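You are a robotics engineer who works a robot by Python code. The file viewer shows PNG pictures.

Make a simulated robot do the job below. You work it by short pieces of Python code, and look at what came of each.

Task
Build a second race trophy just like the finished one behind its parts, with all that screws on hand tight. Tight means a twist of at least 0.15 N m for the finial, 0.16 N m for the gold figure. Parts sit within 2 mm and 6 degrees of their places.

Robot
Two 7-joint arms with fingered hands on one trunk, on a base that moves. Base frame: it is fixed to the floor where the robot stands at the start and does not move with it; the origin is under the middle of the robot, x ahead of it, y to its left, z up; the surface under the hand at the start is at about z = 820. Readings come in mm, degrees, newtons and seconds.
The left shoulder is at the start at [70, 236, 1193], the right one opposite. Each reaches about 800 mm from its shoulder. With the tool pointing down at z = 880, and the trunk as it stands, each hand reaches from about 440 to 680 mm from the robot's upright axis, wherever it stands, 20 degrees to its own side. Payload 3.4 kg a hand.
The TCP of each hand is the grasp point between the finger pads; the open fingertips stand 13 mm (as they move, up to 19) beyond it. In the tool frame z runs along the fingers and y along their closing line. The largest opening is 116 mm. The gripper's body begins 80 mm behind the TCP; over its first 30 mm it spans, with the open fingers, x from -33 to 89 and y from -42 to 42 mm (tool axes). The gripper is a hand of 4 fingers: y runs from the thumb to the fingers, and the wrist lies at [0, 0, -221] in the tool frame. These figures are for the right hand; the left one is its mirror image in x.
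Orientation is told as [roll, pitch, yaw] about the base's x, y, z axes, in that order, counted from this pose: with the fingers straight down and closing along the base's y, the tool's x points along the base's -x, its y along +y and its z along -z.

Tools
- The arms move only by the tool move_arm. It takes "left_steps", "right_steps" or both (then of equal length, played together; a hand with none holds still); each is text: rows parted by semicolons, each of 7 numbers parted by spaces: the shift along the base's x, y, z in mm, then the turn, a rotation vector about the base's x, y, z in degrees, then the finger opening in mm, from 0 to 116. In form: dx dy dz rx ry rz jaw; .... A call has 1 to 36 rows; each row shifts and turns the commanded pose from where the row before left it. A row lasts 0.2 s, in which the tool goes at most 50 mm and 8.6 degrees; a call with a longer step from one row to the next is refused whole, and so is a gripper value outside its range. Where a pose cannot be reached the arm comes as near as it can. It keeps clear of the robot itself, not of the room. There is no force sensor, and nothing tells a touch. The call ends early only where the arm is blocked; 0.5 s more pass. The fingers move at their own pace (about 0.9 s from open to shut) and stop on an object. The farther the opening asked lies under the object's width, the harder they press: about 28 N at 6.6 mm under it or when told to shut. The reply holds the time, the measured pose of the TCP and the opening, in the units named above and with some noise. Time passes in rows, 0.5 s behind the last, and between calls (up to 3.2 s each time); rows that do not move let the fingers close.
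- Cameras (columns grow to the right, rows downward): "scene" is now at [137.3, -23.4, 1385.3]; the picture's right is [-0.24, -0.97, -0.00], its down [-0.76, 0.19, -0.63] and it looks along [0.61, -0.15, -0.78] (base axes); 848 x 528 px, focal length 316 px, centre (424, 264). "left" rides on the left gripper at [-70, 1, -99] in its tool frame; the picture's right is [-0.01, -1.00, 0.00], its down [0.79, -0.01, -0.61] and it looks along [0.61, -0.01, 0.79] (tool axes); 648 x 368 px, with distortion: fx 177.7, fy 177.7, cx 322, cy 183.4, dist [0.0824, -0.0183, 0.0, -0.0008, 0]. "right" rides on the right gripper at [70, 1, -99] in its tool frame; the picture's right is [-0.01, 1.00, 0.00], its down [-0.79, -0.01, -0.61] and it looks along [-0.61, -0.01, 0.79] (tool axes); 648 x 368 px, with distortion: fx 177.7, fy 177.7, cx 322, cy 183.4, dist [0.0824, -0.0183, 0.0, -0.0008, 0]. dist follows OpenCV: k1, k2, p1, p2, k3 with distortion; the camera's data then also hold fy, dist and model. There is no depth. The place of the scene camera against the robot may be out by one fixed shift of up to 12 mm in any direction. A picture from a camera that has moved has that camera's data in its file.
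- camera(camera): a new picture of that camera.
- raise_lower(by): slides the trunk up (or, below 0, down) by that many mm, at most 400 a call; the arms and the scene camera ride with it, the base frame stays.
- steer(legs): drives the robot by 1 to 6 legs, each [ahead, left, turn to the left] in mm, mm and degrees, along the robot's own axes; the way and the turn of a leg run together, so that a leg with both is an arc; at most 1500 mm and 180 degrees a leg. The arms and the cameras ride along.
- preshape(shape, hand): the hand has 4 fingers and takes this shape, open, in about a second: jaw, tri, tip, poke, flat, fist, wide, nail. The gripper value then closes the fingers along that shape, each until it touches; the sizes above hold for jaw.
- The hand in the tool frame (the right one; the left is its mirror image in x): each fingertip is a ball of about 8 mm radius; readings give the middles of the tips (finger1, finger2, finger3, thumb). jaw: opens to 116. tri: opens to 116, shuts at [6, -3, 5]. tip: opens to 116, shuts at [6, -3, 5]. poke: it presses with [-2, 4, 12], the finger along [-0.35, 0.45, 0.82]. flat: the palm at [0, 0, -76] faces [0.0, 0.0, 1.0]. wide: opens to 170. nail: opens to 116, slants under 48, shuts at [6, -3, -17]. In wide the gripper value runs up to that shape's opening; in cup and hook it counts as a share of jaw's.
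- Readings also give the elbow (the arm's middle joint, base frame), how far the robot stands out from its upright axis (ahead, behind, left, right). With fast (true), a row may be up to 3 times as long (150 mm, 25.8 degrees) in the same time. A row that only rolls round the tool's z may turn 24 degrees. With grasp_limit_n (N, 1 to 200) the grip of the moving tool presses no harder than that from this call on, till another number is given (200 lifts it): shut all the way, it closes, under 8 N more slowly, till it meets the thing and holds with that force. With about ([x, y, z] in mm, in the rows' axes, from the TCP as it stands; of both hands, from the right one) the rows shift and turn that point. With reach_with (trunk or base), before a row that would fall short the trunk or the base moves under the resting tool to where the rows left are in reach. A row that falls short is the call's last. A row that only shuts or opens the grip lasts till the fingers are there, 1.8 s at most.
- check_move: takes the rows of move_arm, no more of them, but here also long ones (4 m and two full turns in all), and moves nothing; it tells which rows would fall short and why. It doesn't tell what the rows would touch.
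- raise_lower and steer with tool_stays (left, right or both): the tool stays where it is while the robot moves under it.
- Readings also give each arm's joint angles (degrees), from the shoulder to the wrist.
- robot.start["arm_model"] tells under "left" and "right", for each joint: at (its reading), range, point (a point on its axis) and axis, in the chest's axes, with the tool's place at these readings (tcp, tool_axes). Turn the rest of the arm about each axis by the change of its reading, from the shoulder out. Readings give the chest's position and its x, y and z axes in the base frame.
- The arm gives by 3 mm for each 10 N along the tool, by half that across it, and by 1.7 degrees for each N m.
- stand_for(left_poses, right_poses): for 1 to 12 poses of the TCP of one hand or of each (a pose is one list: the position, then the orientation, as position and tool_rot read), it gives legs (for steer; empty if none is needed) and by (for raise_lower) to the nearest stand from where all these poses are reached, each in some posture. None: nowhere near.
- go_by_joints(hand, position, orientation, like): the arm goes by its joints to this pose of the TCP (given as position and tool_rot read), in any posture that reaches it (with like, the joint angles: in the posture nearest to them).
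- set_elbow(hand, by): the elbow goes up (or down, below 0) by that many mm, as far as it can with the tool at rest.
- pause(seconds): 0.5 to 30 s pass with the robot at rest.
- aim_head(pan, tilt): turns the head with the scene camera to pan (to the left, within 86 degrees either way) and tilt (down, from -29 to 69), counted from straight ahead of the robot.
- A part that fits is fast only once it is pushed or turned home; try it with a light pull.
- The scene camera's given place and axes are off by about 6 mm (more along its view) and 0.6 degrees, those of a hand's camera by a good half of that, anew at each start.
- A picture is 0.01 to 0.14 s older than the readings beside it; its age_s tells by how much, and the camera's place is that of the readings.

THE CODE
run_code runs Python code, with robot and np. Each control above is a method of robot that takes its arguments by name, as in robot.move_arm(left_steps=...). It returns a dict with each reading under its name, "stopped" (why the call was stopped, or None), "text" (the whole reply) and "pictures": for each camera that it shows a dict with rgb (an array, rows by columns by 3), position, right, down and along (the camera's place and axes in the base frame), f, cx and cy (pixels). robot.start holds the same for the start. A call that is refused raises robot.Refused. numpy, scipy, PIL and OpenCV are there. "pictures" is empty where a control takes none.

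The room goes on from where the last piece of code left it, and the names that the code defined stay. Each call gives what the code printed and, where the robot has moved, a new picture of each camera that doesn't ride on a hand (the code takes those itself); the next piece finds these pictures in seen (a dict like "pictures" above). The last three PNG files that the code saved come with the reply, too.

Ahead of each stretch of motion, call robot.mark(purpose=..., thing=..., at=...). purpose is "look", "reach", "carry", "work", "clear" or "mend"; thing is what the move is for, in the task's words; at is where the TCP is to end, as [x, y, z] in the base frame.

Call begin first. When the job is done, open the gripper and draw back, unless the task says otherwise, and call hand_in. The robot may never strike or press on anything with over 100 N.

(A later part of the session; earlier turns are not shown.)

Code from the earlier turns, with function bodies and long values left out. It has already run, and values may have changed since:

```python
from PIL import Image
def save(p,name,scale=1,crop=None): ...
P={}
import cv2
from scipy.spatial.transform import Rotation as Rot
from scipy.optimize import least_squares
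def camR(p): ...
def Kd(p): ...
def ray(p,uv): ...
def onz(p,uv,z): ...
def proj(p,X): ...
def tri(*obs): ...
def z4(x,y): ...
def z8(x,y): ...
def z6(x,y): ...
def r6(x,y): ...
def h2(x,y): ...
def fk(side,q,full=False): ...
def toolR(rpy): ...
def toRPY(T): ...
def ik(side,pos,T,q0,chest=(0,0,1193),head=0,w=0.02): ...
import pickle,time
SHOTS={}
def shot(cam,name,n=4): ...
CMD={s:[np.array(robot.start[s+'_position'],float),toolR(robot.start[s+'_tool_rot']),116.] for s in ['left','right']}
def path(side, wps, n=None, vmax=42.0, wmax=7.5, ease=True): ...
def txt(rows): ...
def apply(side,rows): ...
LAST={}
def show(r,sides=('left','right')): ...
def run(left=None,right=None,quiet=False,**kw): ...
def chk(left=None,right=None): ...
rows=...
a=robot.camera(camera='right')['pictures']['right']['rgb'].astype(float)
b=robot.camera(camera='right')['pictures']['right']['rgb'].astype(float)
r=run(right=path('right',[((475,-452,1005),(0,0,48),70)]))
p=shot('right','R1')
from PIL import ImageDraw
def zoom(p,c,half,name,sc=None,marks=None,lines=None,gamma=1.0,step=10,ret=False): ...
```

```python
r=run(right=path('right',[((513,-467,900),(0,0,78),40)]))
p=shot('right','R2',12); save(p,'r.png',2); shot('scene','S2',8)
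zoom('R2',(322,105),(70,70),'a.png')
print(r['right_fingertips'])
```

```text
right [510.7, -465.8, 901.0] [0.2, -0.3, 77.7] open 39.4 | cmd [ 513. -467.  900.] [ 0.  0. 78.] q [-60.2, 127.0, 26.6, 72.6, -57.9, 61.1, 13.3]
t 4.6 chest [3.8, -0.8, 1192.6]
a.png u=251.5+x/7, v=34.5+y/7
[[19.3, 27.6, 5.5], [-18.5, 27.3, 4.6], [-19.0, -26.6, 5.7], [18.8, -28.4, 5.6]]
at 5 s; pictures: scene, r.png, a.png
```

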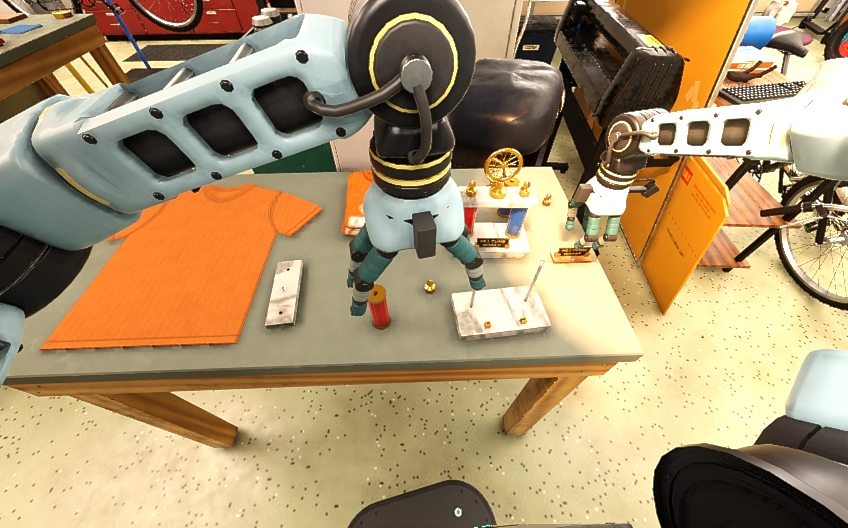

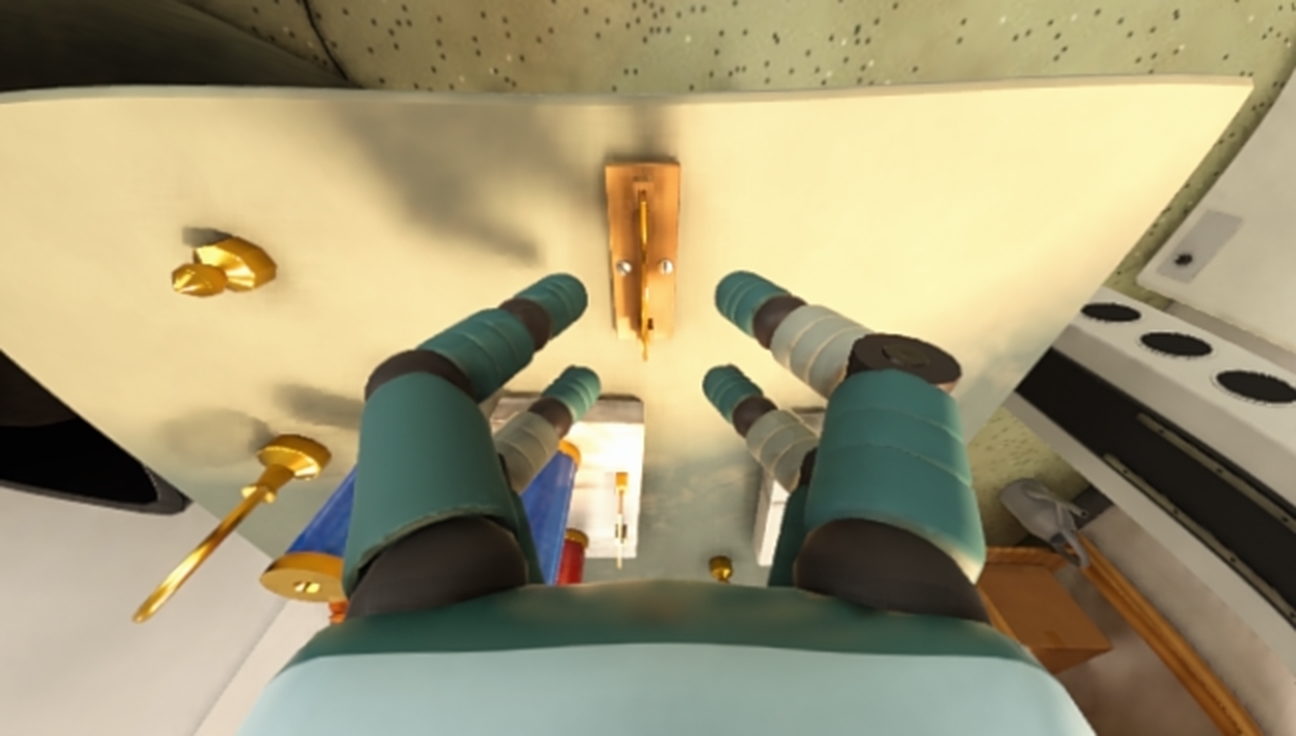

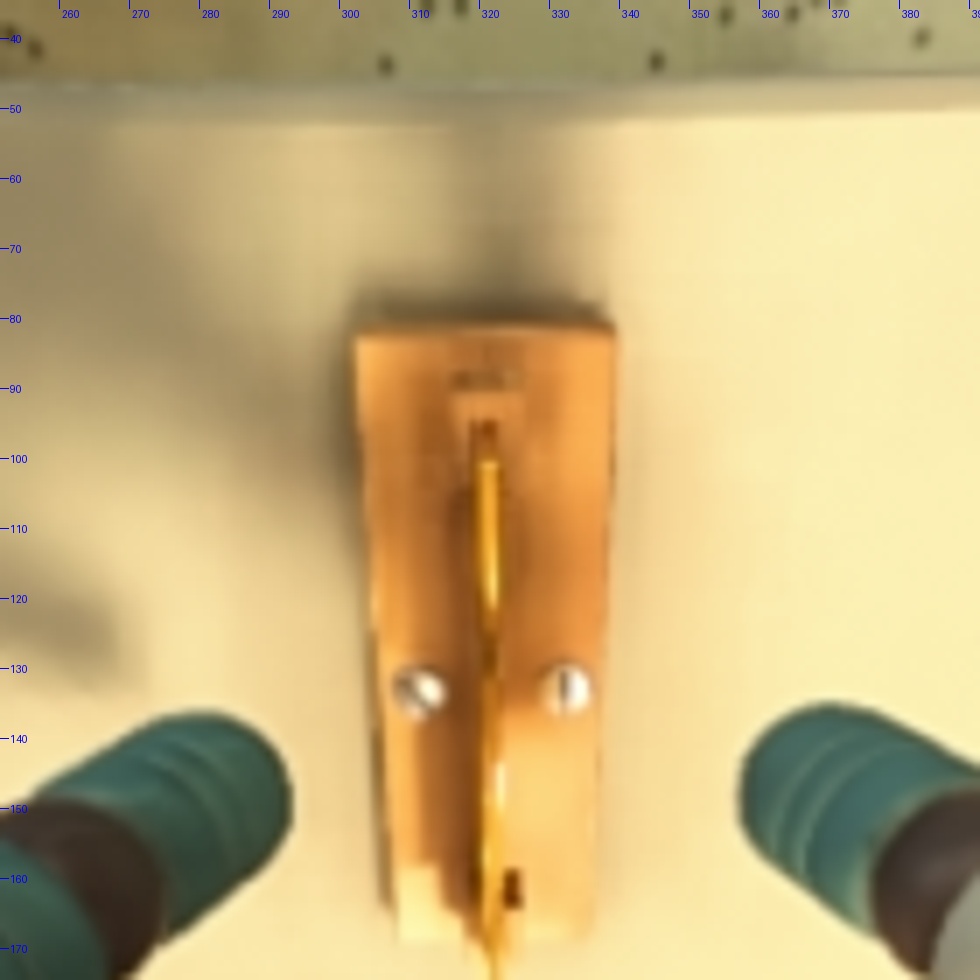

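```python
def toolpose(p):
    # tool pose implied by the camera's given pose
    return np.array(p['position'])+camR(p)@CAMT[p['cam']][0], camR(p)@CAMT[p['cam']][1]
CAMT={}
for s in['left','right']:
    p=robot.start['pictures'].get(s,P[s]); T=toolR(robot.start[s+'_tool_rot']); t=np.array(robot.start[s+'_position'])
    CAMT[s]=(camR(p).T@(t-p['position']),camR(p).T@T)
    print(s,T.T@(p['position']-t),np.round(T.T@camR(p),4).tolist())
for n in['R0','R1','R2']:
    t,T=toolpose(SHOTS[n]); print(n,t,np.round(toRPY(T),2).tolist())
def rect(p,z,x0,x1,y0,y1,res):
    xs=np.arange(x1,x0,-res); ys=np.arange(y1,y0,-res)
    X,Y=np.meshgrid(xs,ys,indexing='ij'); Pp=np.c_[X.ravel(),Y.ravel(),np.full(X.size,z)]
    uv=proj(p,Pp).astype(np.float32); c=(Pp-p['position'])@camR(p)
    uv[(c[:,2]<=0)|((c[:,0]**2+c[:,1]**2)>3.3*c[:,2]**2)]=-10
    return cv2.remap(p['rgb'],uv[:,0].reshape(X.shape),uv[:,1].reshape(X.shape),cv2.INTER_CUBIC)
ims=[rect(SHOTS[n],0,-200,1400,-1400,600,4) for n in['R0','R1','R2','S0','L0','S2']]
Image.fromarray(np.vstack([np.hstack(ims[:3]),np.hstack(ims[3:])])).save('a.png')
zoom('R2',(322,165),(25,25),'b.png',step=5)
zoom('R2',(125,210),(70,110),'c.png')
```

```text
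left [-69.2  -0.5 -97.5] [[-0.0075, 0.7946, 0.6071], [-1.0, -0.0051, -0.0057], [-0.0015, -0.6071, 0.7946]]
right [ 70.6  -0.2 -98.2] [[-0.0113, -0.7939, -0.6079], [0.9999, -0.0081, -0.008], [0.0014, -0.6079, 0.794]]
R0 [ 328.8 -400.4 1118.9] [0.1, 0.1, 0.1]
R1 [ 474.5 -452.9 1006. ] [-0.17, -0.34, 48.16]
R2 [ 510.1 -466.8  901.9] [0.28, -0.17, 77.9]
b.png u=296.5+x/22, v=139.5+y/22
c.png u=54.5+x/5, v=99.5+y/5
at 5 s; pictures: a.png, b.png, c.png
```

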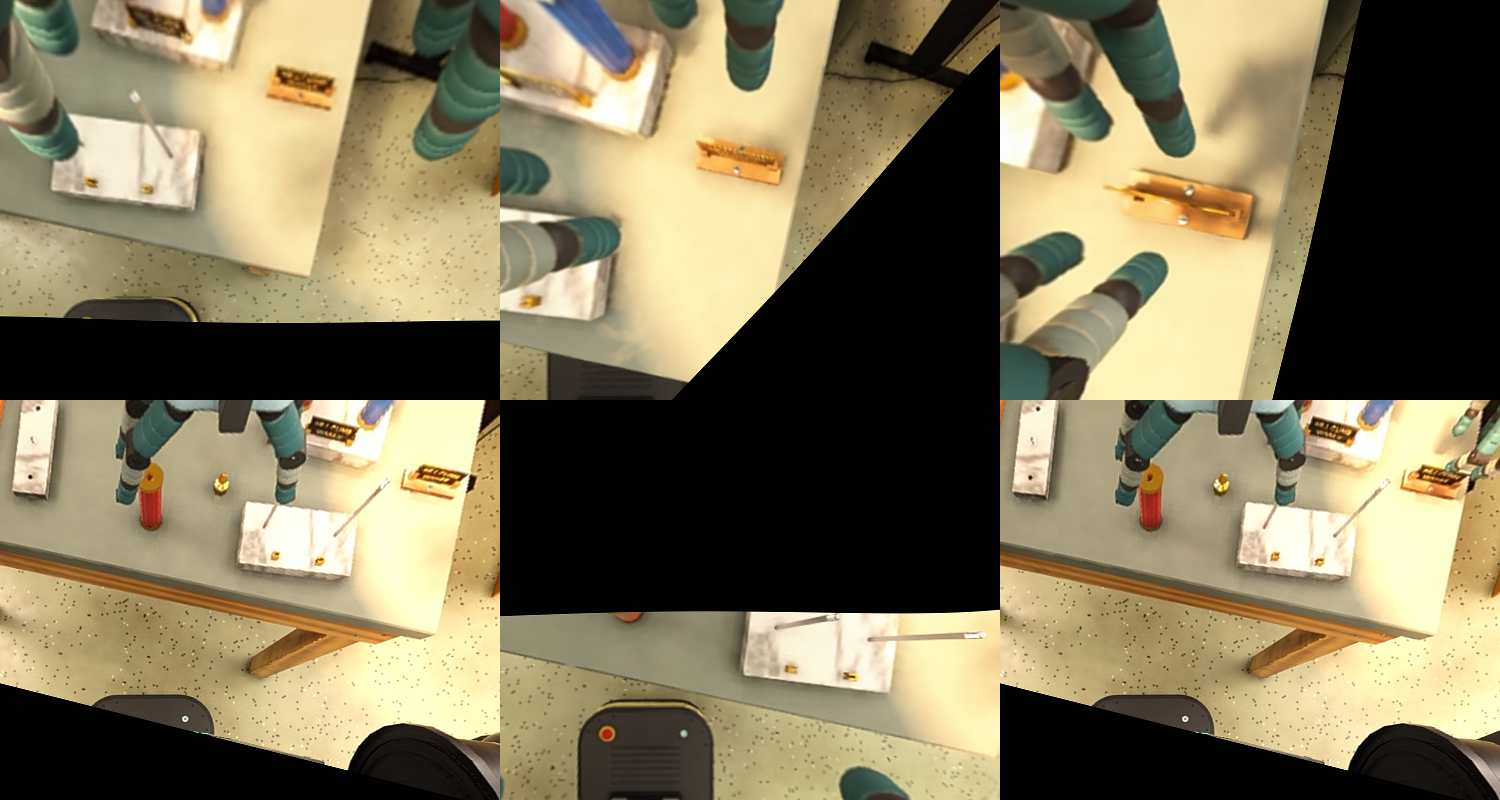

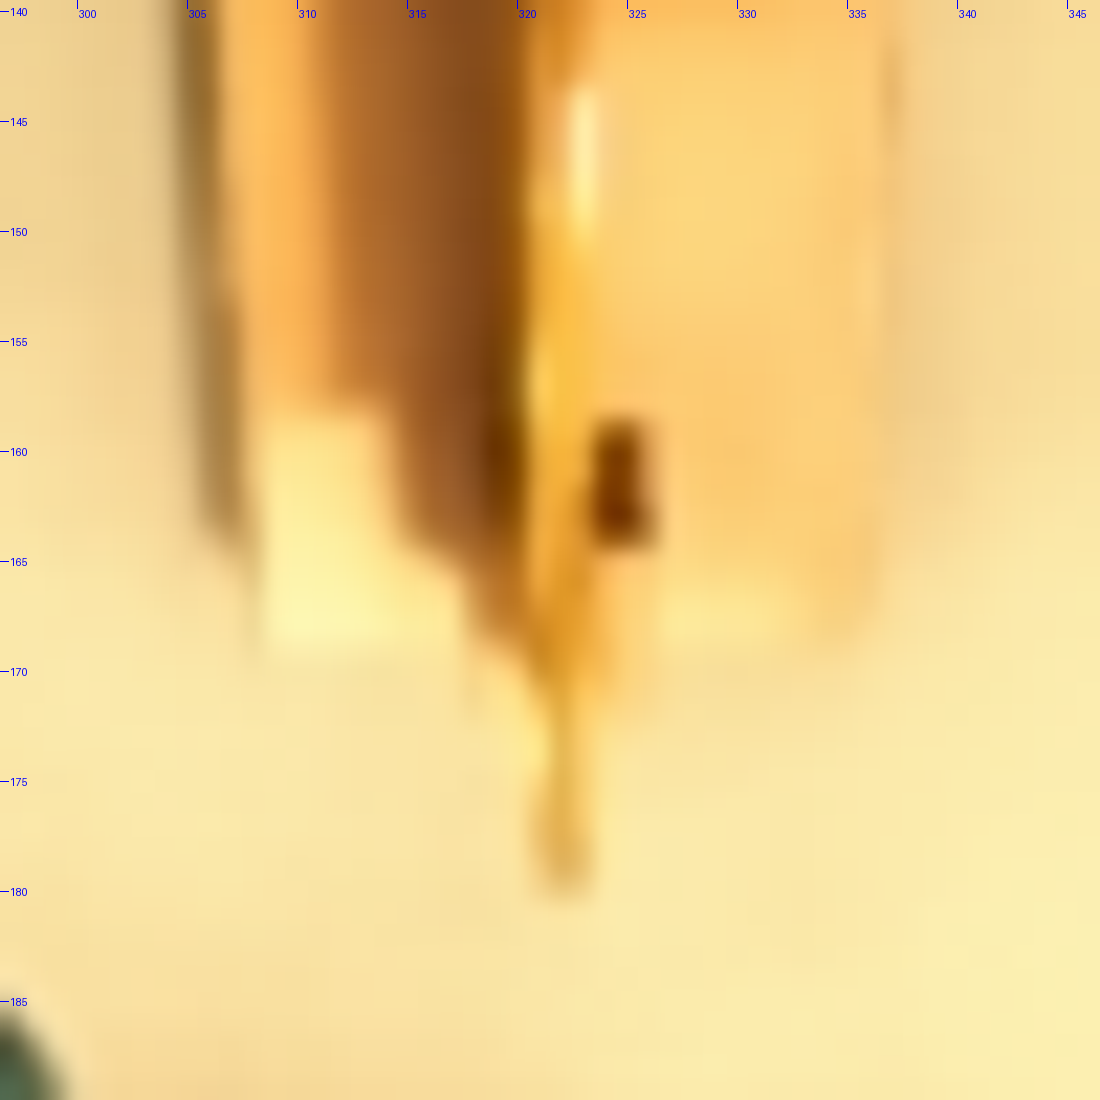

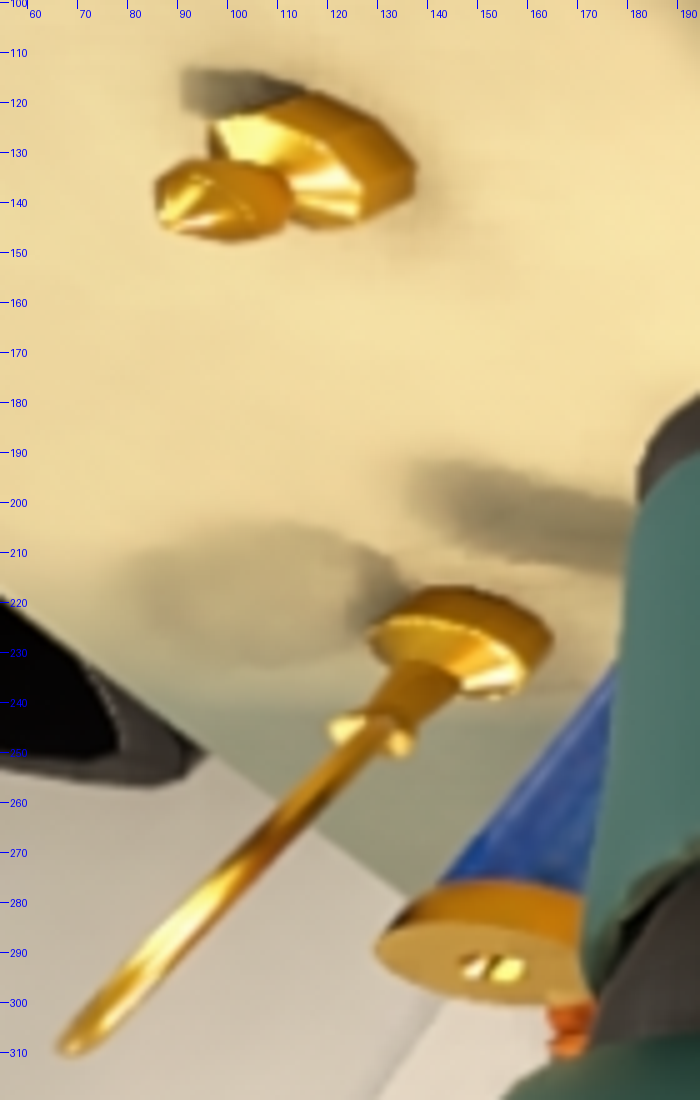

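```python
from scipy.ndimage import gaussian_filter
def floor_match(a,b,z=0,box=(-300,1300,-1500,900),res=3.,half=14,srch=9,thr=.62,stride=22):
    A,B=[rect(SHOTS[n],z,*box,res).astype(np.float32).mean(2) for n in(a,b)]
    def hp(I): return (gaussian_filter(I,.9)-gaussian_filter(I,4))/(gaussian_filter(I,4)+10)
    Ah,Bh=hp(A),hp(B); out=[]; m=half+srch
    for i in range(m,A.shape[0]-m,stride):
        for j in range(m,A.shape[1]-m,stride):
            if A[i-half:i+half+1,j-half:j+half+1].min()<25 or B[i-half:i+half+1,j-half:j+half+1].min()<25: continue
            t=Ah[i-half:i+half+1,j-half:j+half+1]
            if t.std()<.006: continue
            c=cv2.matchTemplate(Bh[i-m:i+m+1,j-m:j+m+1],t,cv2.TM_CCOEFF_NORMED)
            y,x=np.unravel_index(c.argmax(),c.shape)
            if c[y,x]<thr or not(2<=y<=2*srch-2 and 2<=x<=2*srch-2): continue
            cc=c.copy(); cc[max(0,y-3):y+4,max(0,x-3):x+4]=0
            if cc.max()>c[y,x]-.25: continue
            dy=.5*(c[y-1,x]-c[y+1,x])/(c[y-1,x]-2*c[y,x]+c[y+1,x]); dx=.5*(c[y,x-1]-c[y,x+1])/(c[y,x-1]-2*c[y,x]+c[y,x+1])
            Pa=[box[1]-i*res,box[3]-j*res,z]; Pb=[box[1]-(i+y+dy-srch)*res,box[3]-(j+x+dx-srch)*res,z]
            out.append(np.r_[proj(SHOTS[a],Pa)[0],proj(SHOTS[b],Pb)[0],Pa[:2],np.subtract(Pb,Pa)[:2]])
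    return np.array(out)
FM={}
import itertools
def addfm(a,b,**k):
    m=floor_match(a,b,**k)
    if len(m)>=3: FM[a,b]=m; print(a,b,len(m),np.median(m[:,6:],0),m[:,6:].std(0))
for a,b in itertools.combinations(['R0','R1','R2','S0','S2','L0'],2): addfm(a,b)
def tipcircles(p,tips,r=8):
    t,T=toolpose(p); out=[]
    for q in tips:
        c=t+T@np.array(q); v=c-p['position']; v/=np.linalg.norm(v); e1=np.cross(v,[1,0.3,0]); e1/=np.linalg.norm(e1); e2=np.cross(v,e1)
        out.append(proj(p,[c+r*(np.cos(a)*e1+np.sin(a)*e2) for a in np.linspace(0,2*np.pi,33)]))
    return out
zoom('R2',(325,170),(75,50),'a.png',lines=tipcircles(SHOTS['R2'],r['right_fingertips']))
```

```text
R0 R1 12 [ 2.5 -2.6] [1.  2.9]
R0 S0 102 [-6.3  0.1] [2.3 4.3]
R0 S2 103 [-6.3 -0. ] [2.4 4.3]
R0 L0 18 [3.1 2.8] [0.2 0.2]
R1 L0 10 [ 2.3 10.1] [0.9 1.3]
R2 S0 3 [-7.8  4.3] [2.2 9.2]
R2 S2 3 [-7.9  4.1] [2.3 9.2]
R2 L0 5 [4.1 5.9] [0.5 0.2]
S0 S2 260 [-0.1 -0.1] [1.3 0.6]
S0 L0 7 [11.   3.2] [0.5 1.4]
S2 L0 7 [11.1  3.2] [0.5 1.4]
a.png u=249.5+x/7, v=119.5+y/7
at 5 s; pictures: a.png
```

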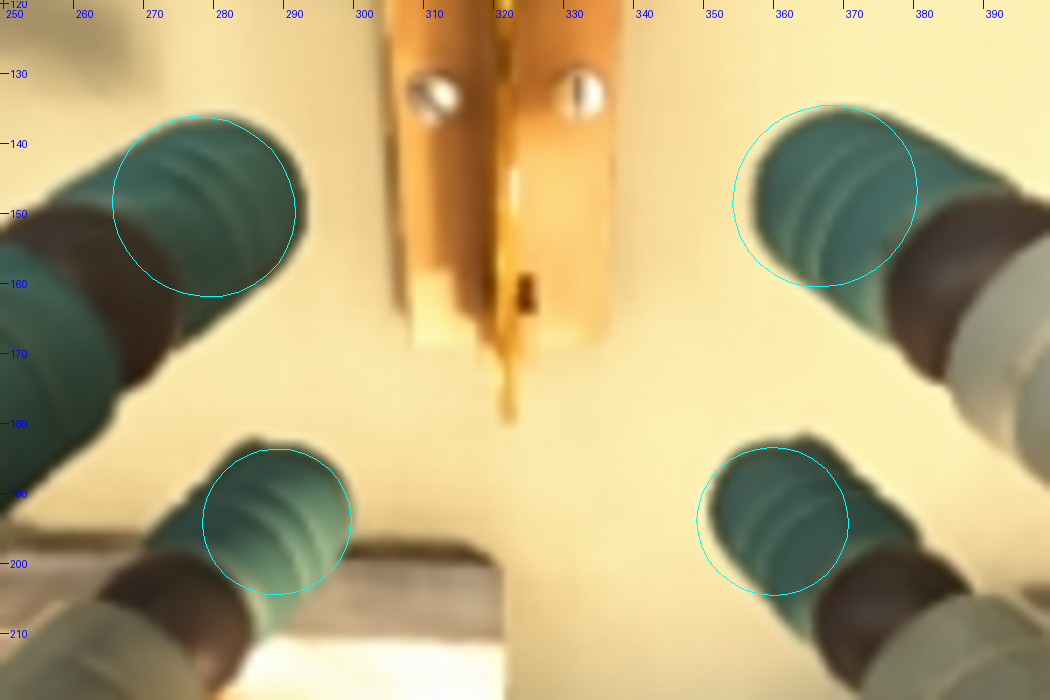

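```python
def panel(items,name,half=16,sc=12,cols=4,gamma=1.0):
    ims=[]
    for it in items:
        n,c=it[0],it[1]; c=np.array(c,float)
        uv=proj(cam(n),c)[0] if len(c)==3 else c
        im=zoom(n,uv,half,None,sc=sc,step=5,ret=True,gamma=gamma,marks=(it[2] if len(it)>2 else None))
        x0,y0=int(round(uv[0]-half)),int(round(uv[1]-half))
        k=len(ims); W=2*half*sc
        ImageDraw.Draw(im).text((W-60,W-14),'%d %s'%(k,n),fill=(255,0,0))
        ims.append(im); PAN[name,k]=(x0-.5-(k%cols)*2*half,y0-.5-(k//cols)*2*half,sc,n)
    rows=-(-len(ims)//cols); o=Image.new('RGB',(cols*W,rows*W))
    for k,im in enumerate(ims): o.paste(im,((k%cols)*W,(k//cols)*W))
    o.save(name); PAN[name]=(W,cols)
PAN={}
def pk(name,x,y):
    W,cols=PAN[name]; k=int(y//W)*cols+int(x//W); a,b,sc,n=PAN[name,k]; return n,(a+x/sc,b+y/sc)
def cam(n): return SHOTS[n]
shot('left','L2',10)
panel([('R0',(298,170)),('S0',(572,256)),('R0',(279,51)),('R2',(625,42)),('S0',(641,355)),('L0',(526,126)),('R0',(358,108)),('R1',(444,117)),('S0',(550,326)),('L0',(480,81)),('R0',(385,118)),('R1',(449,149))],'a.png',half=20,sc=9)
panel([('S0',(523,320)),('L0',(456,68)),('R0',(419,121)),('S0',(487,324)),('L0',(414,63)),('R0',(328,233)),('S0',(511,181)),('R0',(291,220)),('S0',(547,200)),('R0',(333,181)),('S0',(528,252)),('R2',(318,205))],'b.png',half=20,sc=9)
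```

```text
at 5 s; pictures: a.png, b.png
```

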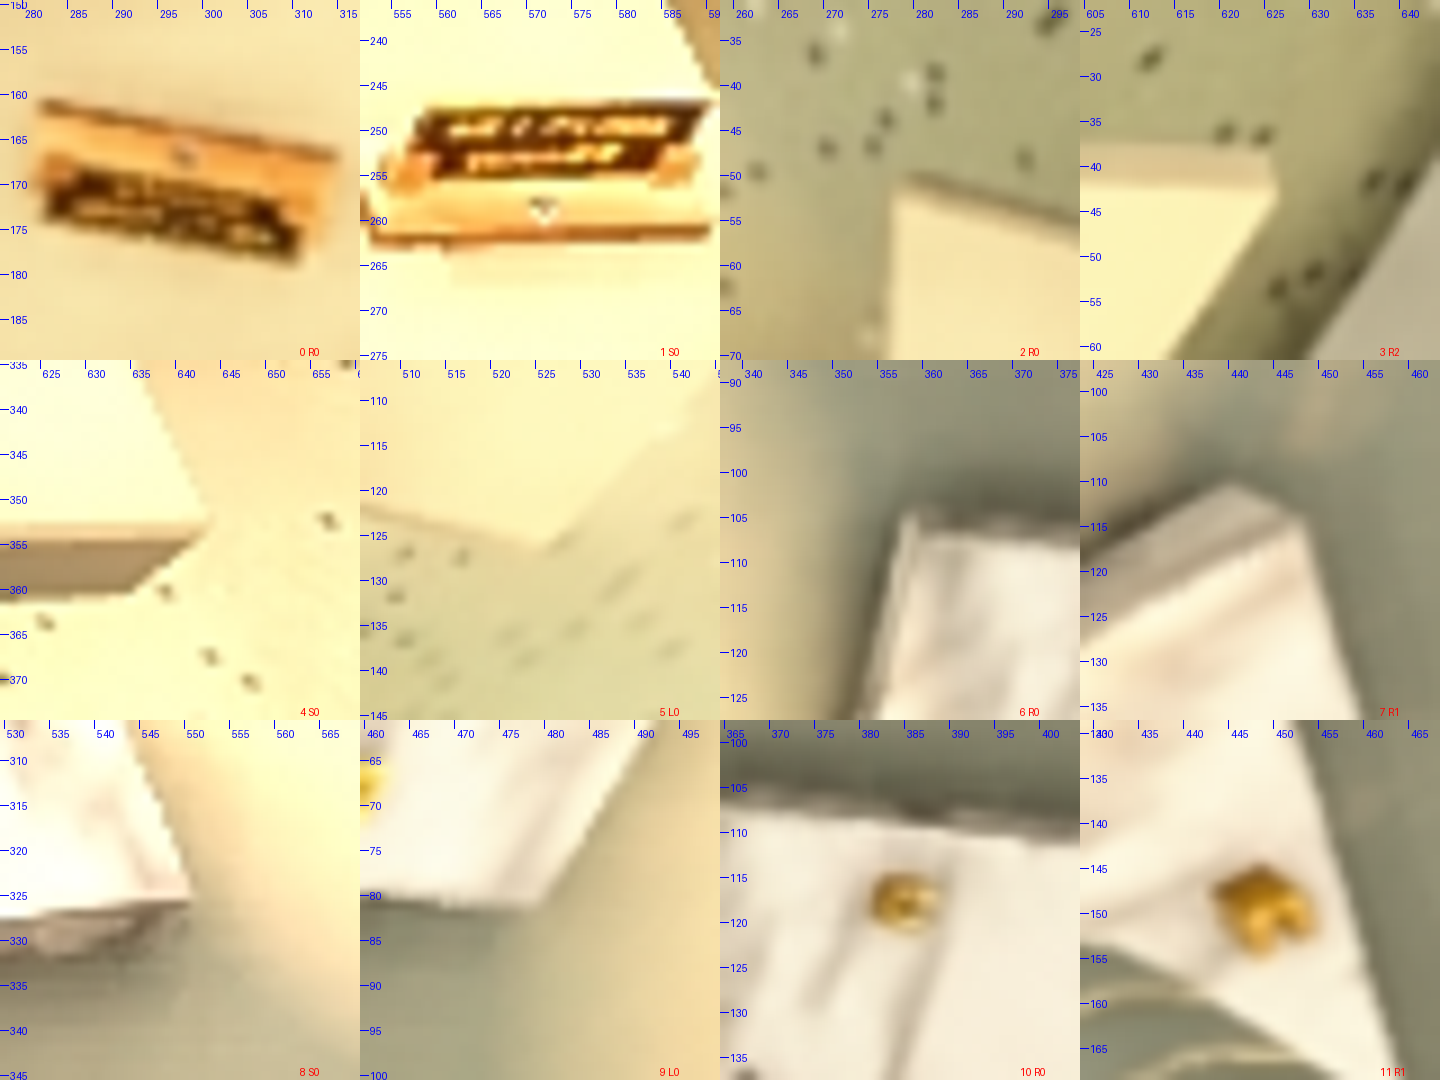

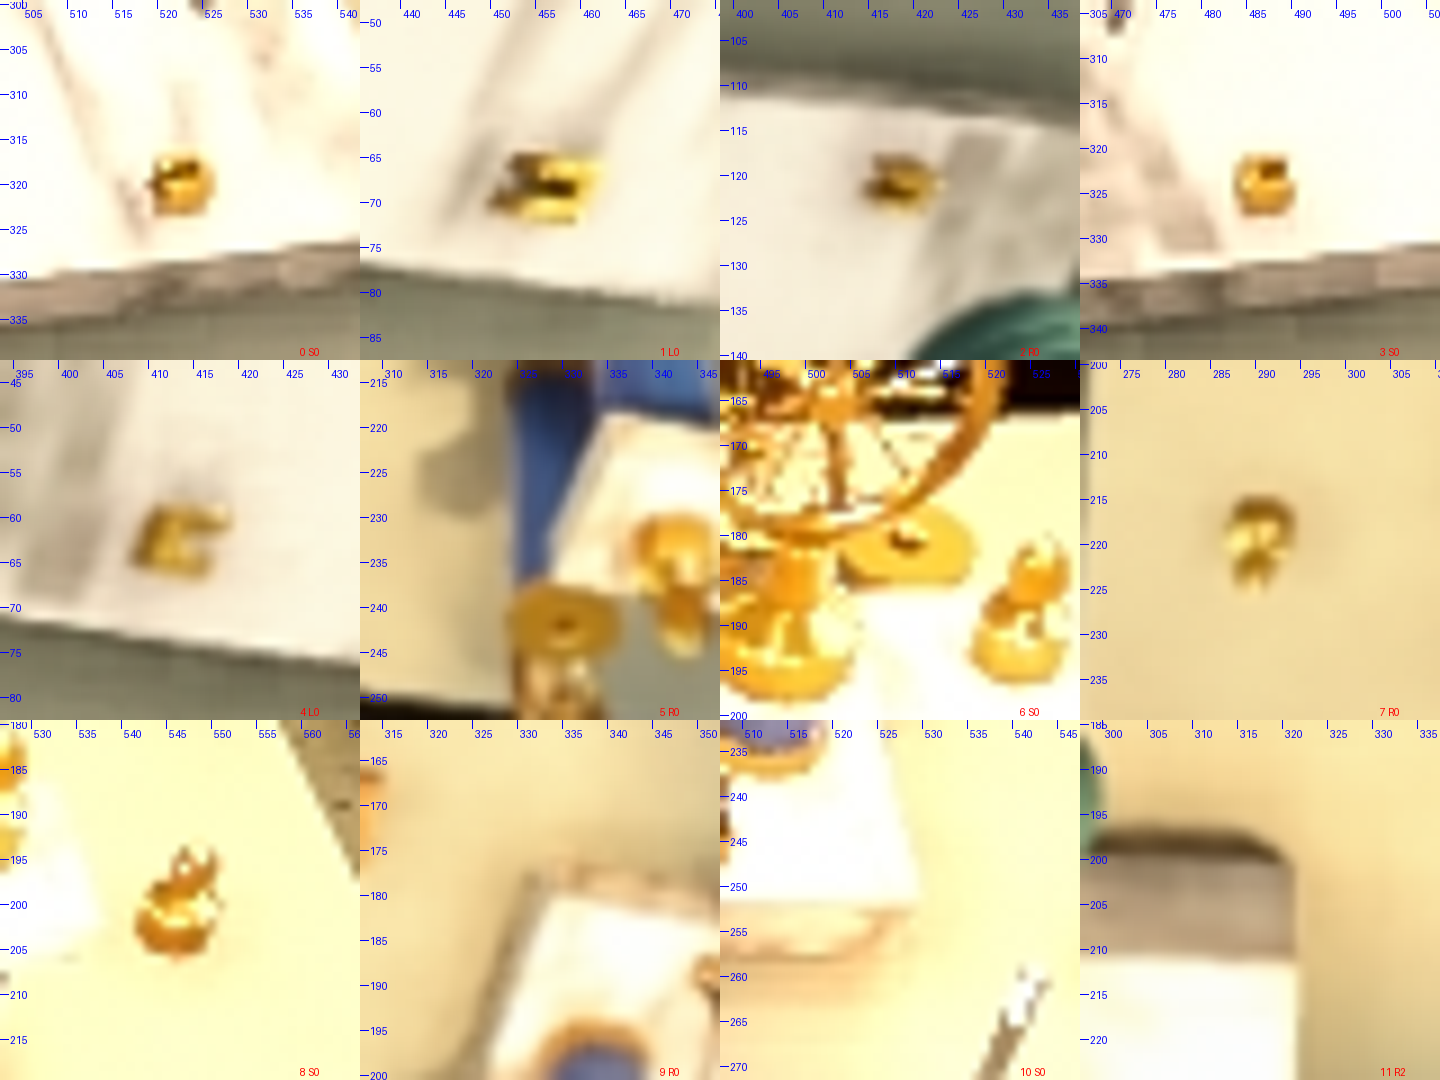

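```python
OBS={}
def ob(name,*os_,s=0.5):
    for n,uv in os_: OBS.setdefault(name,{})[n]=(np.array(uv,float),s)
A_=lambda x,y:pk('a.png',x,y); B_=lambda x,y:pk('b.png',x,y)
ob('screwF',A_(186,154),A_(544,210),('R1',(257.5+610/13,69.5+545/13)),('R2',(251.5+567/7,34.5+688/7)),s=.35)
ob('npTR',A_(42,222),A_(712,100),('R1',(257.5+278/13,69.5+345/13)),('R2',(251.5+488/7,34.5+460/7)))
ob('npTL',A_(298,266),A_(428,108),('R1',(257.5+686/13,69.5+958/13)),('R2',(296.5+562/22,139.5+895/22)))
ob('tableFR',A_(893,193),A_(1279,190),A_(212,521),A_(542,548))
ob('baseFR',A_(920,527),A_(1303,522),A_(193,898),A_(541,906))
ob('blueTop',B_(564,623),B_(908,547),('R1',(239.5+122/7,159.5+577/7)),('R2',(54.5+492/5,99.5+968/5)))
ob('modelFR',B_(552,895),B_(922,903),B_(1298,961),('R1',(239.5+632/7,159.5+62/7)))
ob('clipR',A_(903,903),A_(1266,910),B_(183,186),B_(545,188),s=.7)
ob('clipL',B_(902,184),B_(1265,185),B_(178,541),s=.7)
TIPO=[] # (shot, tool-frame point, uv)
t,T=toolpose(SHOTS['R2'])
for q,d in zip(r['right_fingertips'],[(2.4,0),(.9,-.2),(.9,-.2),(2.4,-.2)]):
    TIPO.append(('R2',np.array(q),proj(SHOTS['R2'],t+T@np.array(q))[0]+d))
MOUNT={c:np.zeros(6) for c in['left','right','scene']}; DS={}; PT={}
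def corr(p,m,d=np.zeros(6)):
    q=dict(p); Rm=camR(p); q['position']=p['position']+Rm@m[:3]+d[:3]
    R2=Rot.from_rotvec(np.radians(d[3:])).as_matrix()@Rm@Rot.from_rotvec(np.radians(m[3:])).as_matrix()
    q['right'],q['down'],q['along']=R2.T; return q
def cam(n): p=SHOTS[n]; return corr(p,MOUNT[p['cam']],DS.get(n,np.zeros(6)))
def rays(p,uv):
    K,d=Kd(p); n=cv2.undistortPointsIter(np.array(uv,float).reshape(-1,1,2),K,d,None,None,(3,50,1e-9))[:,0]
    return np.c_[n,np.ones(len(n))]
def BA(sp=.4,sr=.1,verbose=True):
    shots=sorted({n for o in OBS.values() for n in o}|{n for k in FM for n in k}); names=[k for k in OBS if len(OBS[k])>1]
    cams=['left','right','scene']
    x0=np.r_[np.concatenate([MOUNT[c] for c in cams]),np.concatenate([DS.get(n,np.zeros(6)) for n in shots]),np.concatenate([tri(*[(cam(n),o[0]) for n,o in OBS[k].items()])[0] for k in names])]
    pri={'left':[3,3,3,.35,.35,.35],'right':[3,3,3,.35,.35,.35],'scene':[8,8,10,.6,.6,.6]}
    fm={k:(m[::max(1,len(m)//25)]) for k,m in FM.items()}; fr={k:rays(SHOTS[k[0]],m[:,:2]) for k,m in fm.items()}
    by={n:[(i,)+OBS[k][n] for i,k in enumerate(names) if n in OBS[k]] for n in shots}
    def f(x,det=False):
        M={c:x[6*i:6*i+6] for i,c in enumerate(cams)}; D={n:x[18+6*i:24+6*i] for i,n in enumerate(shots)}; X=x[18+6*len(shots):].reshape(-1,3)
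        C={n:corr(SHOTS[n],M[SHOTS[n]['cam']],D[n]) for n in shots}; res=[]; dd={}
        for c in cams: res.append(M[c]/pri[c])
        for n in shots:
            res.append(D[n]/([sp]*3+[sr]*3))
            if by[n]:
                e=proj(C[n],X[[b[0] for b in by[n]]])-np.array([b[1] for b in by[n]]); res.append((e/np.array([[b[2]] for b in by[n]])).ravel())
                for b,ee in zip(by[n],e): dd.setdefault(names[b[0]],{})[n]=np.round(ee,1).tolist()
        for (a,b),m in fm.items():
            v=fr[a,b]@camR(C[a]).T; o=C[a]['position']; Xf=o+v*(-o[2]/v[:,2])[:,None]; e=proj(C[b],Xf)-m[:,2:4]; res.append(e.ravel()/.4); dd[a,b]=np.round(np.median(abs(e)),2)
        for n,q,uv in TIPO:
            t,T=toolpose(SHOTS[n]); e=proj(corr(SHOTS[n],M[SHOTS[n]['cam']]),t+T@q)[0]-uv; res.append(e/1.2); dd.setdefault('tips',[]).append(np.round(e,1).tolist())
        return (M,D,X,dd) if det else np.concatenate(res)
    s=least_squares(f,x0,loss='soft_l1',f_scale=2,max_nfev=15)
    M,D,X,dd=f(s.x,True); MOUNT.update(M); DS.update(D); PT.update(dict(zip(names,X)))
    sd=np.sqrt(np.diag(np.linalg.pinv(s.jac.T@s.jac)))
    if verbose:
        for i,c in enumerate(cams): print(c,np.round(M[c],2).tolist(),'sd',np.round(sd[6*i:6*i+6],2).tolist())
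        for n in shots: print(n,np.round(D[n],2).tolist())
        for k in names: print(k,PT[k],dd[k])
        print({k:v for k,v in dd.items() if k not in names})
t0=time.time(); BA(); print(time.time()-t0)
```

```text
left [-0.73, 1.3, 2.89, 0.06, 0.19, 0.21] sd [1.56, 1.37, 1.49, 0.13, 0.16, 0.17]
right [-0.8, 0.54, 1.33, 0.12, -0.14, 0.13] sd [0.52, 0.49, 1.19, 0.1, 0.14, 0.15]
scene [5.76, 4.67, 10.35, 0.4, 0.14, 0.25] sd [1.43, 1.48, 1.65, 0.12, 0.14, 0.16]
L0 [-0.05, 0.01, -0.02, -0.02, -0.01, -0.0]
R0 [0.26, -0.11, 0.19, -0.08, -0.09, 0.07]
R1 [-0.07, -0.14, 0.15, 0.08, 0.04, -0.07]
R2 [-0.13, 0.26, -0.28, -0.09, 0.02, -0.02]
S0 [0.1, -0.01, -0.06, -0.0, 0.01, 0.0]
S2 [-0.11, -0.0, 0.04, 0.0, -0.02, -0.01]
screwF [ 501.4 -466.3  827.7] {'R0': [0.0, -0.0], 'R1': [-0.1, -0.1], 'R2': [-0.0, 0.1], 'S0': [0.1, 0.1]}
npTR [ 504.3 -503.6  855.8] {'R0': [-0.4, -0.4], 'R1': [0.4, 0.3], 'R2': [-0.2, -0.0], 'S0': [0.4, -0.0]}
npTL [ 519.6 -433.4  857.2] {'R0': [0.2, -0.1], 'R1': [0.1, 0.1], 'R2': [0.1, -0.2], 'S0': [-0.0, -0.4]}
tableFR [ 272.3 -479.9  820. ] {'L0': [-0.1, -0.5], 'R0': [0.1, 0.0], 'R2': [0.2, -0.1], 'S0': [-0.3, 0.2]}
baseFR [ 356.1 -329.6  843.6] {'L0': [-0.4, 0.2], 'R0': [-0.0, 0.8], 'R1': [0.0, -0.2], 'S0': [0.2, -0.3]}
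blueTop [ 694.  -384.5  918.8] {'R0': [0.0, 0.7], 'R1': [-0.4, -0.2], 'R2': [0.4, -0.0], 'S0': [0.0, -0.8]}
modelFR [ 533.6 -374.4  842.2] {'R0': [0.1, -0.2], 'R1': [-0.5, -0.4], 'R2': [0.0, 0.4], 'S0': [-0.1, 0.2]}
clipR [ 375.7 -279.4  850.5] {'L0': [-0.0, -0.1], 'R0': [-0.4, -0.2], 'R1': [0.1, 0.2], 'S0': [-0.1, -0.0]}
clipL [ 384.2 -211.2  851.2] {'L0': [0.2, 0.2], 'R0': [-0.1, 0.1], 'S0': [-0.3, 0.1]}
{('R0', 'R1'): np.float64(0.11), ('R0', 'S0'): np.float64(0.09), ('R0', 'S2'): np.float64(0.1), ('R0', 'L0'): np.float64(0.05), ('R1', 'L0'): np.float64(0.06), ('R2', 'S0'): np.float64(0.29), ('R2', 'S2'): np.float64(0.26), ('R2', 'L0'): np.float64(0.12), ('S0', 'S2'): np.float64(0.04), ('S0', 'L0'): np.float64(0.05), ('S2', 'L0'): np.float64(0.05), 'tips': [[-0.2, -1.0], [1.0, -0.1], [0.3, 0.0], [-1.2, -0.5]]}
5.090879201889038
at 5 s; pictures: none, as the robot has not moved
```

```python
RD=[]
def meas(side,name=None,n=1):
    p=shot(side,name or '_tmp',n); t,T=toolpose(p)
    t2=np.array(LAST[side+'_position']); T2=toolR(LAST[side+'_tool_rot'])
    RD.append((side,T2.T@(p['position']-t2),T2.T@camR(p)))
    print(side,'cam-implied',t,np.round(toRPY(T),2).tolist(),'reading',t2,LAST[side+'_tool_rot'])
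    return p
robot.mark(purpose='reach',thing='name plate',at=[512,-468.5,854.5])
r=run(right=path('right',[((513.2,-468.8,854.2),(0,0,77.8),22)],vmax=20))
p=meas('right','R3',10); zoom('R3',(322,165),(70,90),'a.png'); print(r['right_fingertips'])
```

```text
right [512.2, -468.2, 854.8] [0.1, -0.3, 77.7] open 21.1 | cmd [ 513.2 -468.8  854.2] [ 0.   0.  77.8] q [-66.2, 132.6, 20.4, 68.4, -48.2, 53.0, 8.5]
t 6.1 chest [3.9, -0.9, 1192.6]
right cam-implied [ 511.8 -469.   855.4] [0.15, -0.17, 77.75] reading [ 512.2 -468.2  854.8] [0.1, -0.3, 77.7]
a.png u=251.5+x/6, v=74.5+y/6
[[18.8, 19.4, 4.8], [-18.8, 18.8, 3.8], [-19.0, -18.3, 4.4], [19.9, -18.3, 4.6]]
at 6 s; pictures: scene, a.png
```

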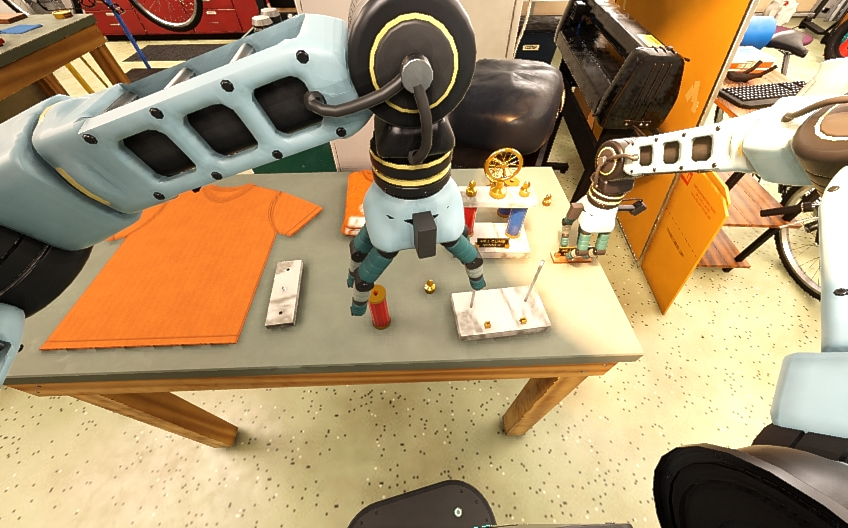

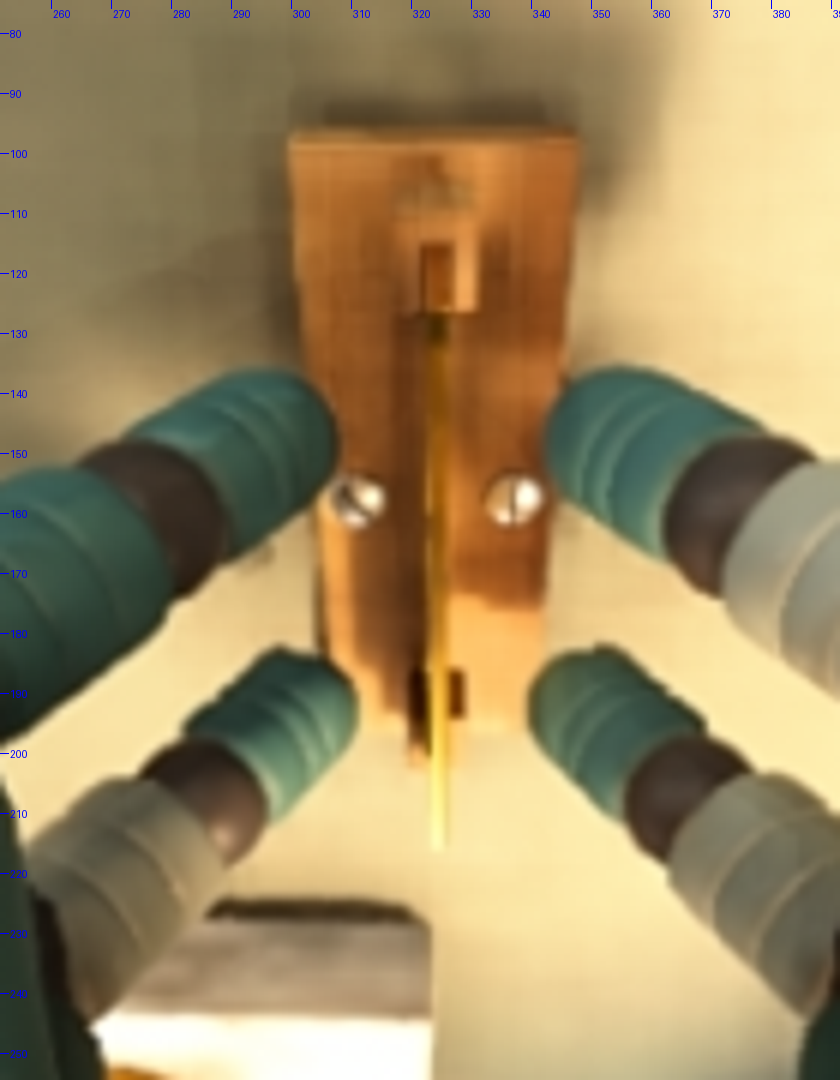

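```python
f_=lambda x,y:('R3',(251.5+x/6,74.5+y/6))
ob('screwF',f_(514,498),s=.35); ob('screwB',f_(358,501),('R2',(251.5+420/7,34.5+692/7)),s=.35); ob('npTR',f_(437,312)); ob('npTL',f_(439,851)); ob('modelFR',f_(431,1020))
def grip(side,jaw,n=1,**kw):
    rows=np.array([[0,0,0,0,0,0,jaw]]*n,float); return run(**{side:rows},**kw)
r=grip('right',0,grasp_limit_n=20)
p=meas('right','R4',6); print(r['right_fingertips'])
robot.mark(purpose='carry',thing='name plate',at=[380,-245,871])
p0=CMD['right'][0].copy()
r=run(right=path('right',[(p0+[0,0,16],),(p0+[-3,0,45],)],vmax=12))
p=meas('right','R5',10); print(r['right_fingertips'])
zoom('R4',(322,165),(70,90),'a.png');zoom('R5',(322,150),(70,90),'b.png')
```

```text
right [513.0, -468.1, 854.9] [0.1, -0.3, 77.7] open 0.1 | cmd [ 513.2 -468.8  854.2] [ 0.   0.  77.8] q [-66.4, 132.7, 20.5, 68.3, -48.1, 53.0, 8.4]
t 7.5 chest [4.7, -2.5, 1193.3]
right cam-implied [ 512.6 -469.1  855. ] [0.19, -0.21, 77.96] reading [ 513.  -468.1  854.9] [0.1, -0.3, 77.7]
[[18.7, 7.5, 4.2], [-18.7, 5.9, 4.5], [-18.1, -5.1, 3.8], [19.5, -5.7, 3.7]]
right [509.4, -468.9, 899.6] [0.1, -0.3, 77.7] open 0.1 | cmd [ 510.2 -468.8  899.2] [ 0.   0.  77.8] q [-56.9, 131.2, 17.6, 73.0, -49.8, 57.2, 10.1]
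t 9.0 chest [4.2, -2.3, 1193.3]
right cam-implied [ 508.3 -468.6  901.5] [0.17, -0.09, 77.89] reading [ 509.4 -468.9  899.6] [0.1, -0.3, 77.7]
[[18.7, 7.5, 4.2], [-18.7, 5.9, 4.5], [-18.7, -5.4, 4.0], [19.5, -5.7, 3.7]]
a.png u=251.5+x/6, v=74.5+y/6
b.png u=251.5+x/6, v=59.5+y/6
at 9 s; pictures: scene, a.png, b.png
```

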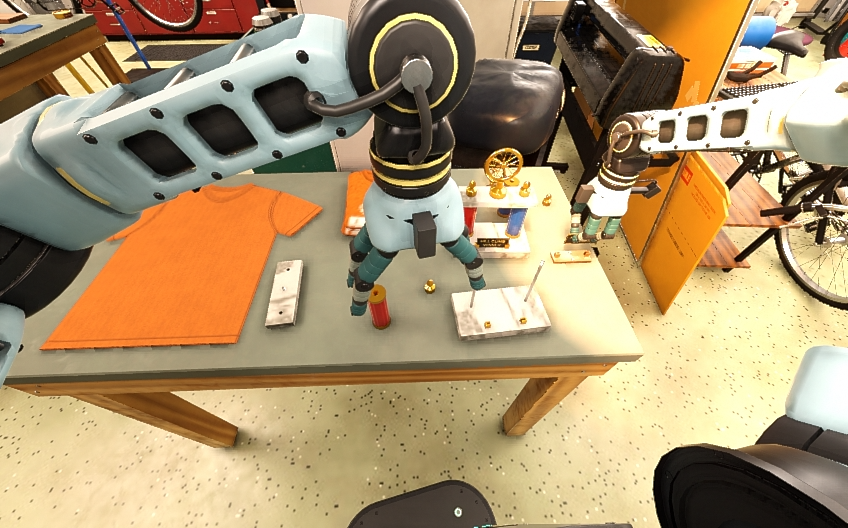

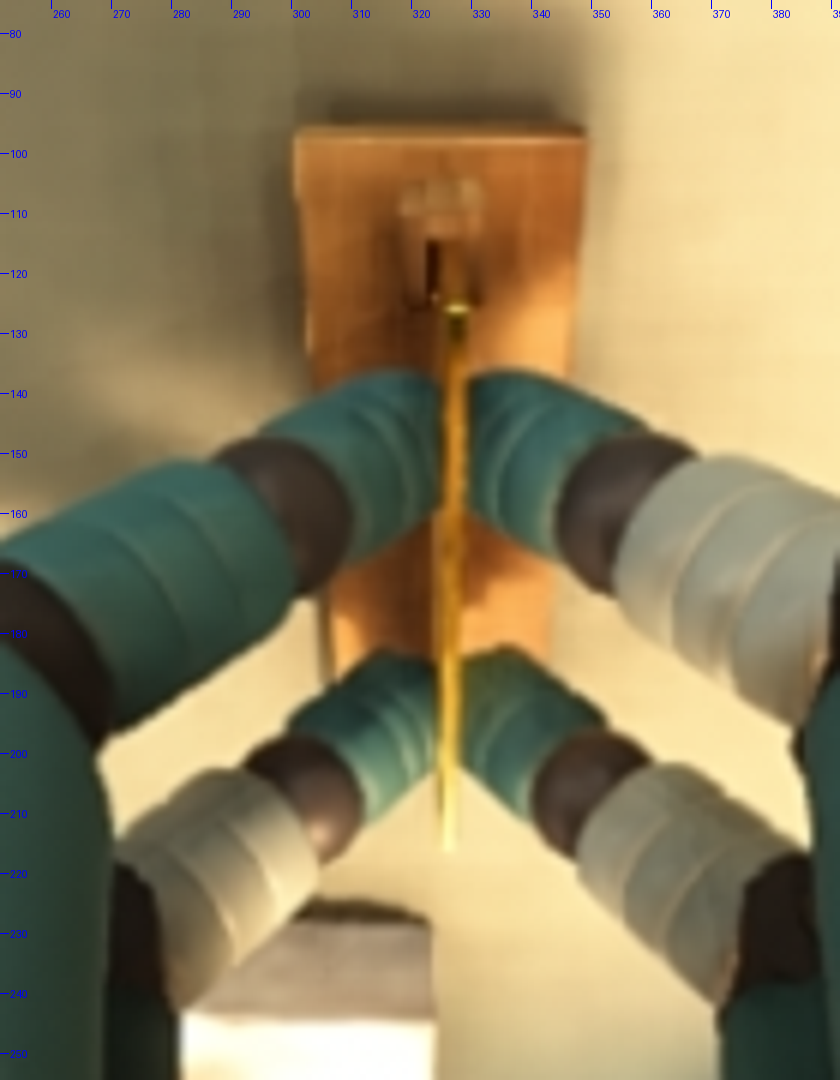

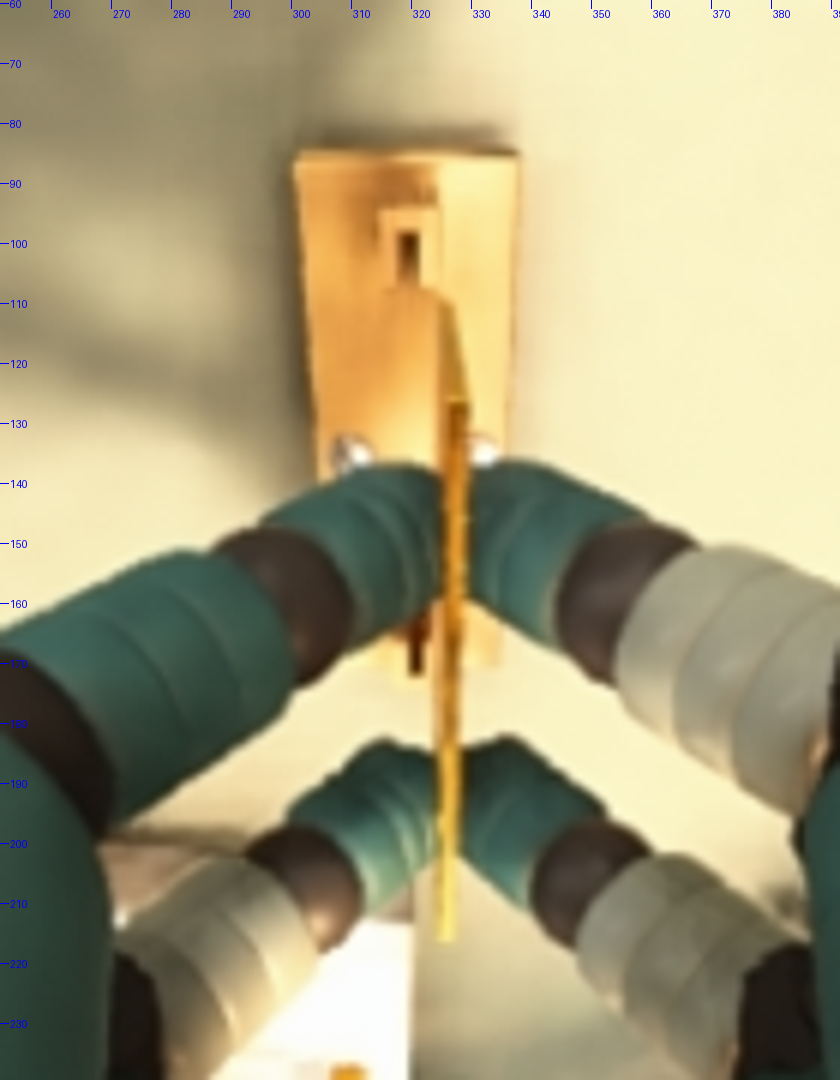

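```python
rows=path('right',[((420,-430,905),(0,0,79)),((368,-375,905),(0,0,80.5)),((356,-310,903),(0,0,82)),((366,-262,900),(0,0,82.9)),((375,-245,897),(0,0,82.9))],vmax=36)
print(len(rows)); chk(right=rows)
r=run(right=rows)
p=meas('right','R6',12); shot('left','L6',10); shot('scene','S6',8)
save(p,'r.png',2); zoom('R6',(322,150),(45,70),'b.png',step=5); zoom('L6',(435,70),(60,50),'a.png',step=5)
```

```text
10
every row is in reach
right fingertips at the last pose, as now bent (base frame): [[364.0, -263.0, 894.0], [370.0, -225.0, 894.0], [382.0, -227.0, 894.0], [376.0, -265.0, 894.0]]
right [372.7, -244.4, 897.5] [0.0, 0.0, 82.9] open 0.1 | cmd [ 375. -245.  897.] [ 0.   0.  82.9] q [-43.9, 133.7, 21.9, 127.2, -80.7, 48.8, 66.0]
t 11.6 chest [2.2, -1.9, 1192.7]
right cam-implied [ 372.4 -244.8  898.4] [0.15, 0.11, 83.0] reading [ 372.7 -244.4  897.5] [0.0, 0.0, 82.9]
b.png u=276.5+x/7, v=79.5+y/7
a.png u=374.5+x/9, v=19.5+y/9
at 12 s; pictures: scene, r.png, b.png, a.png
```

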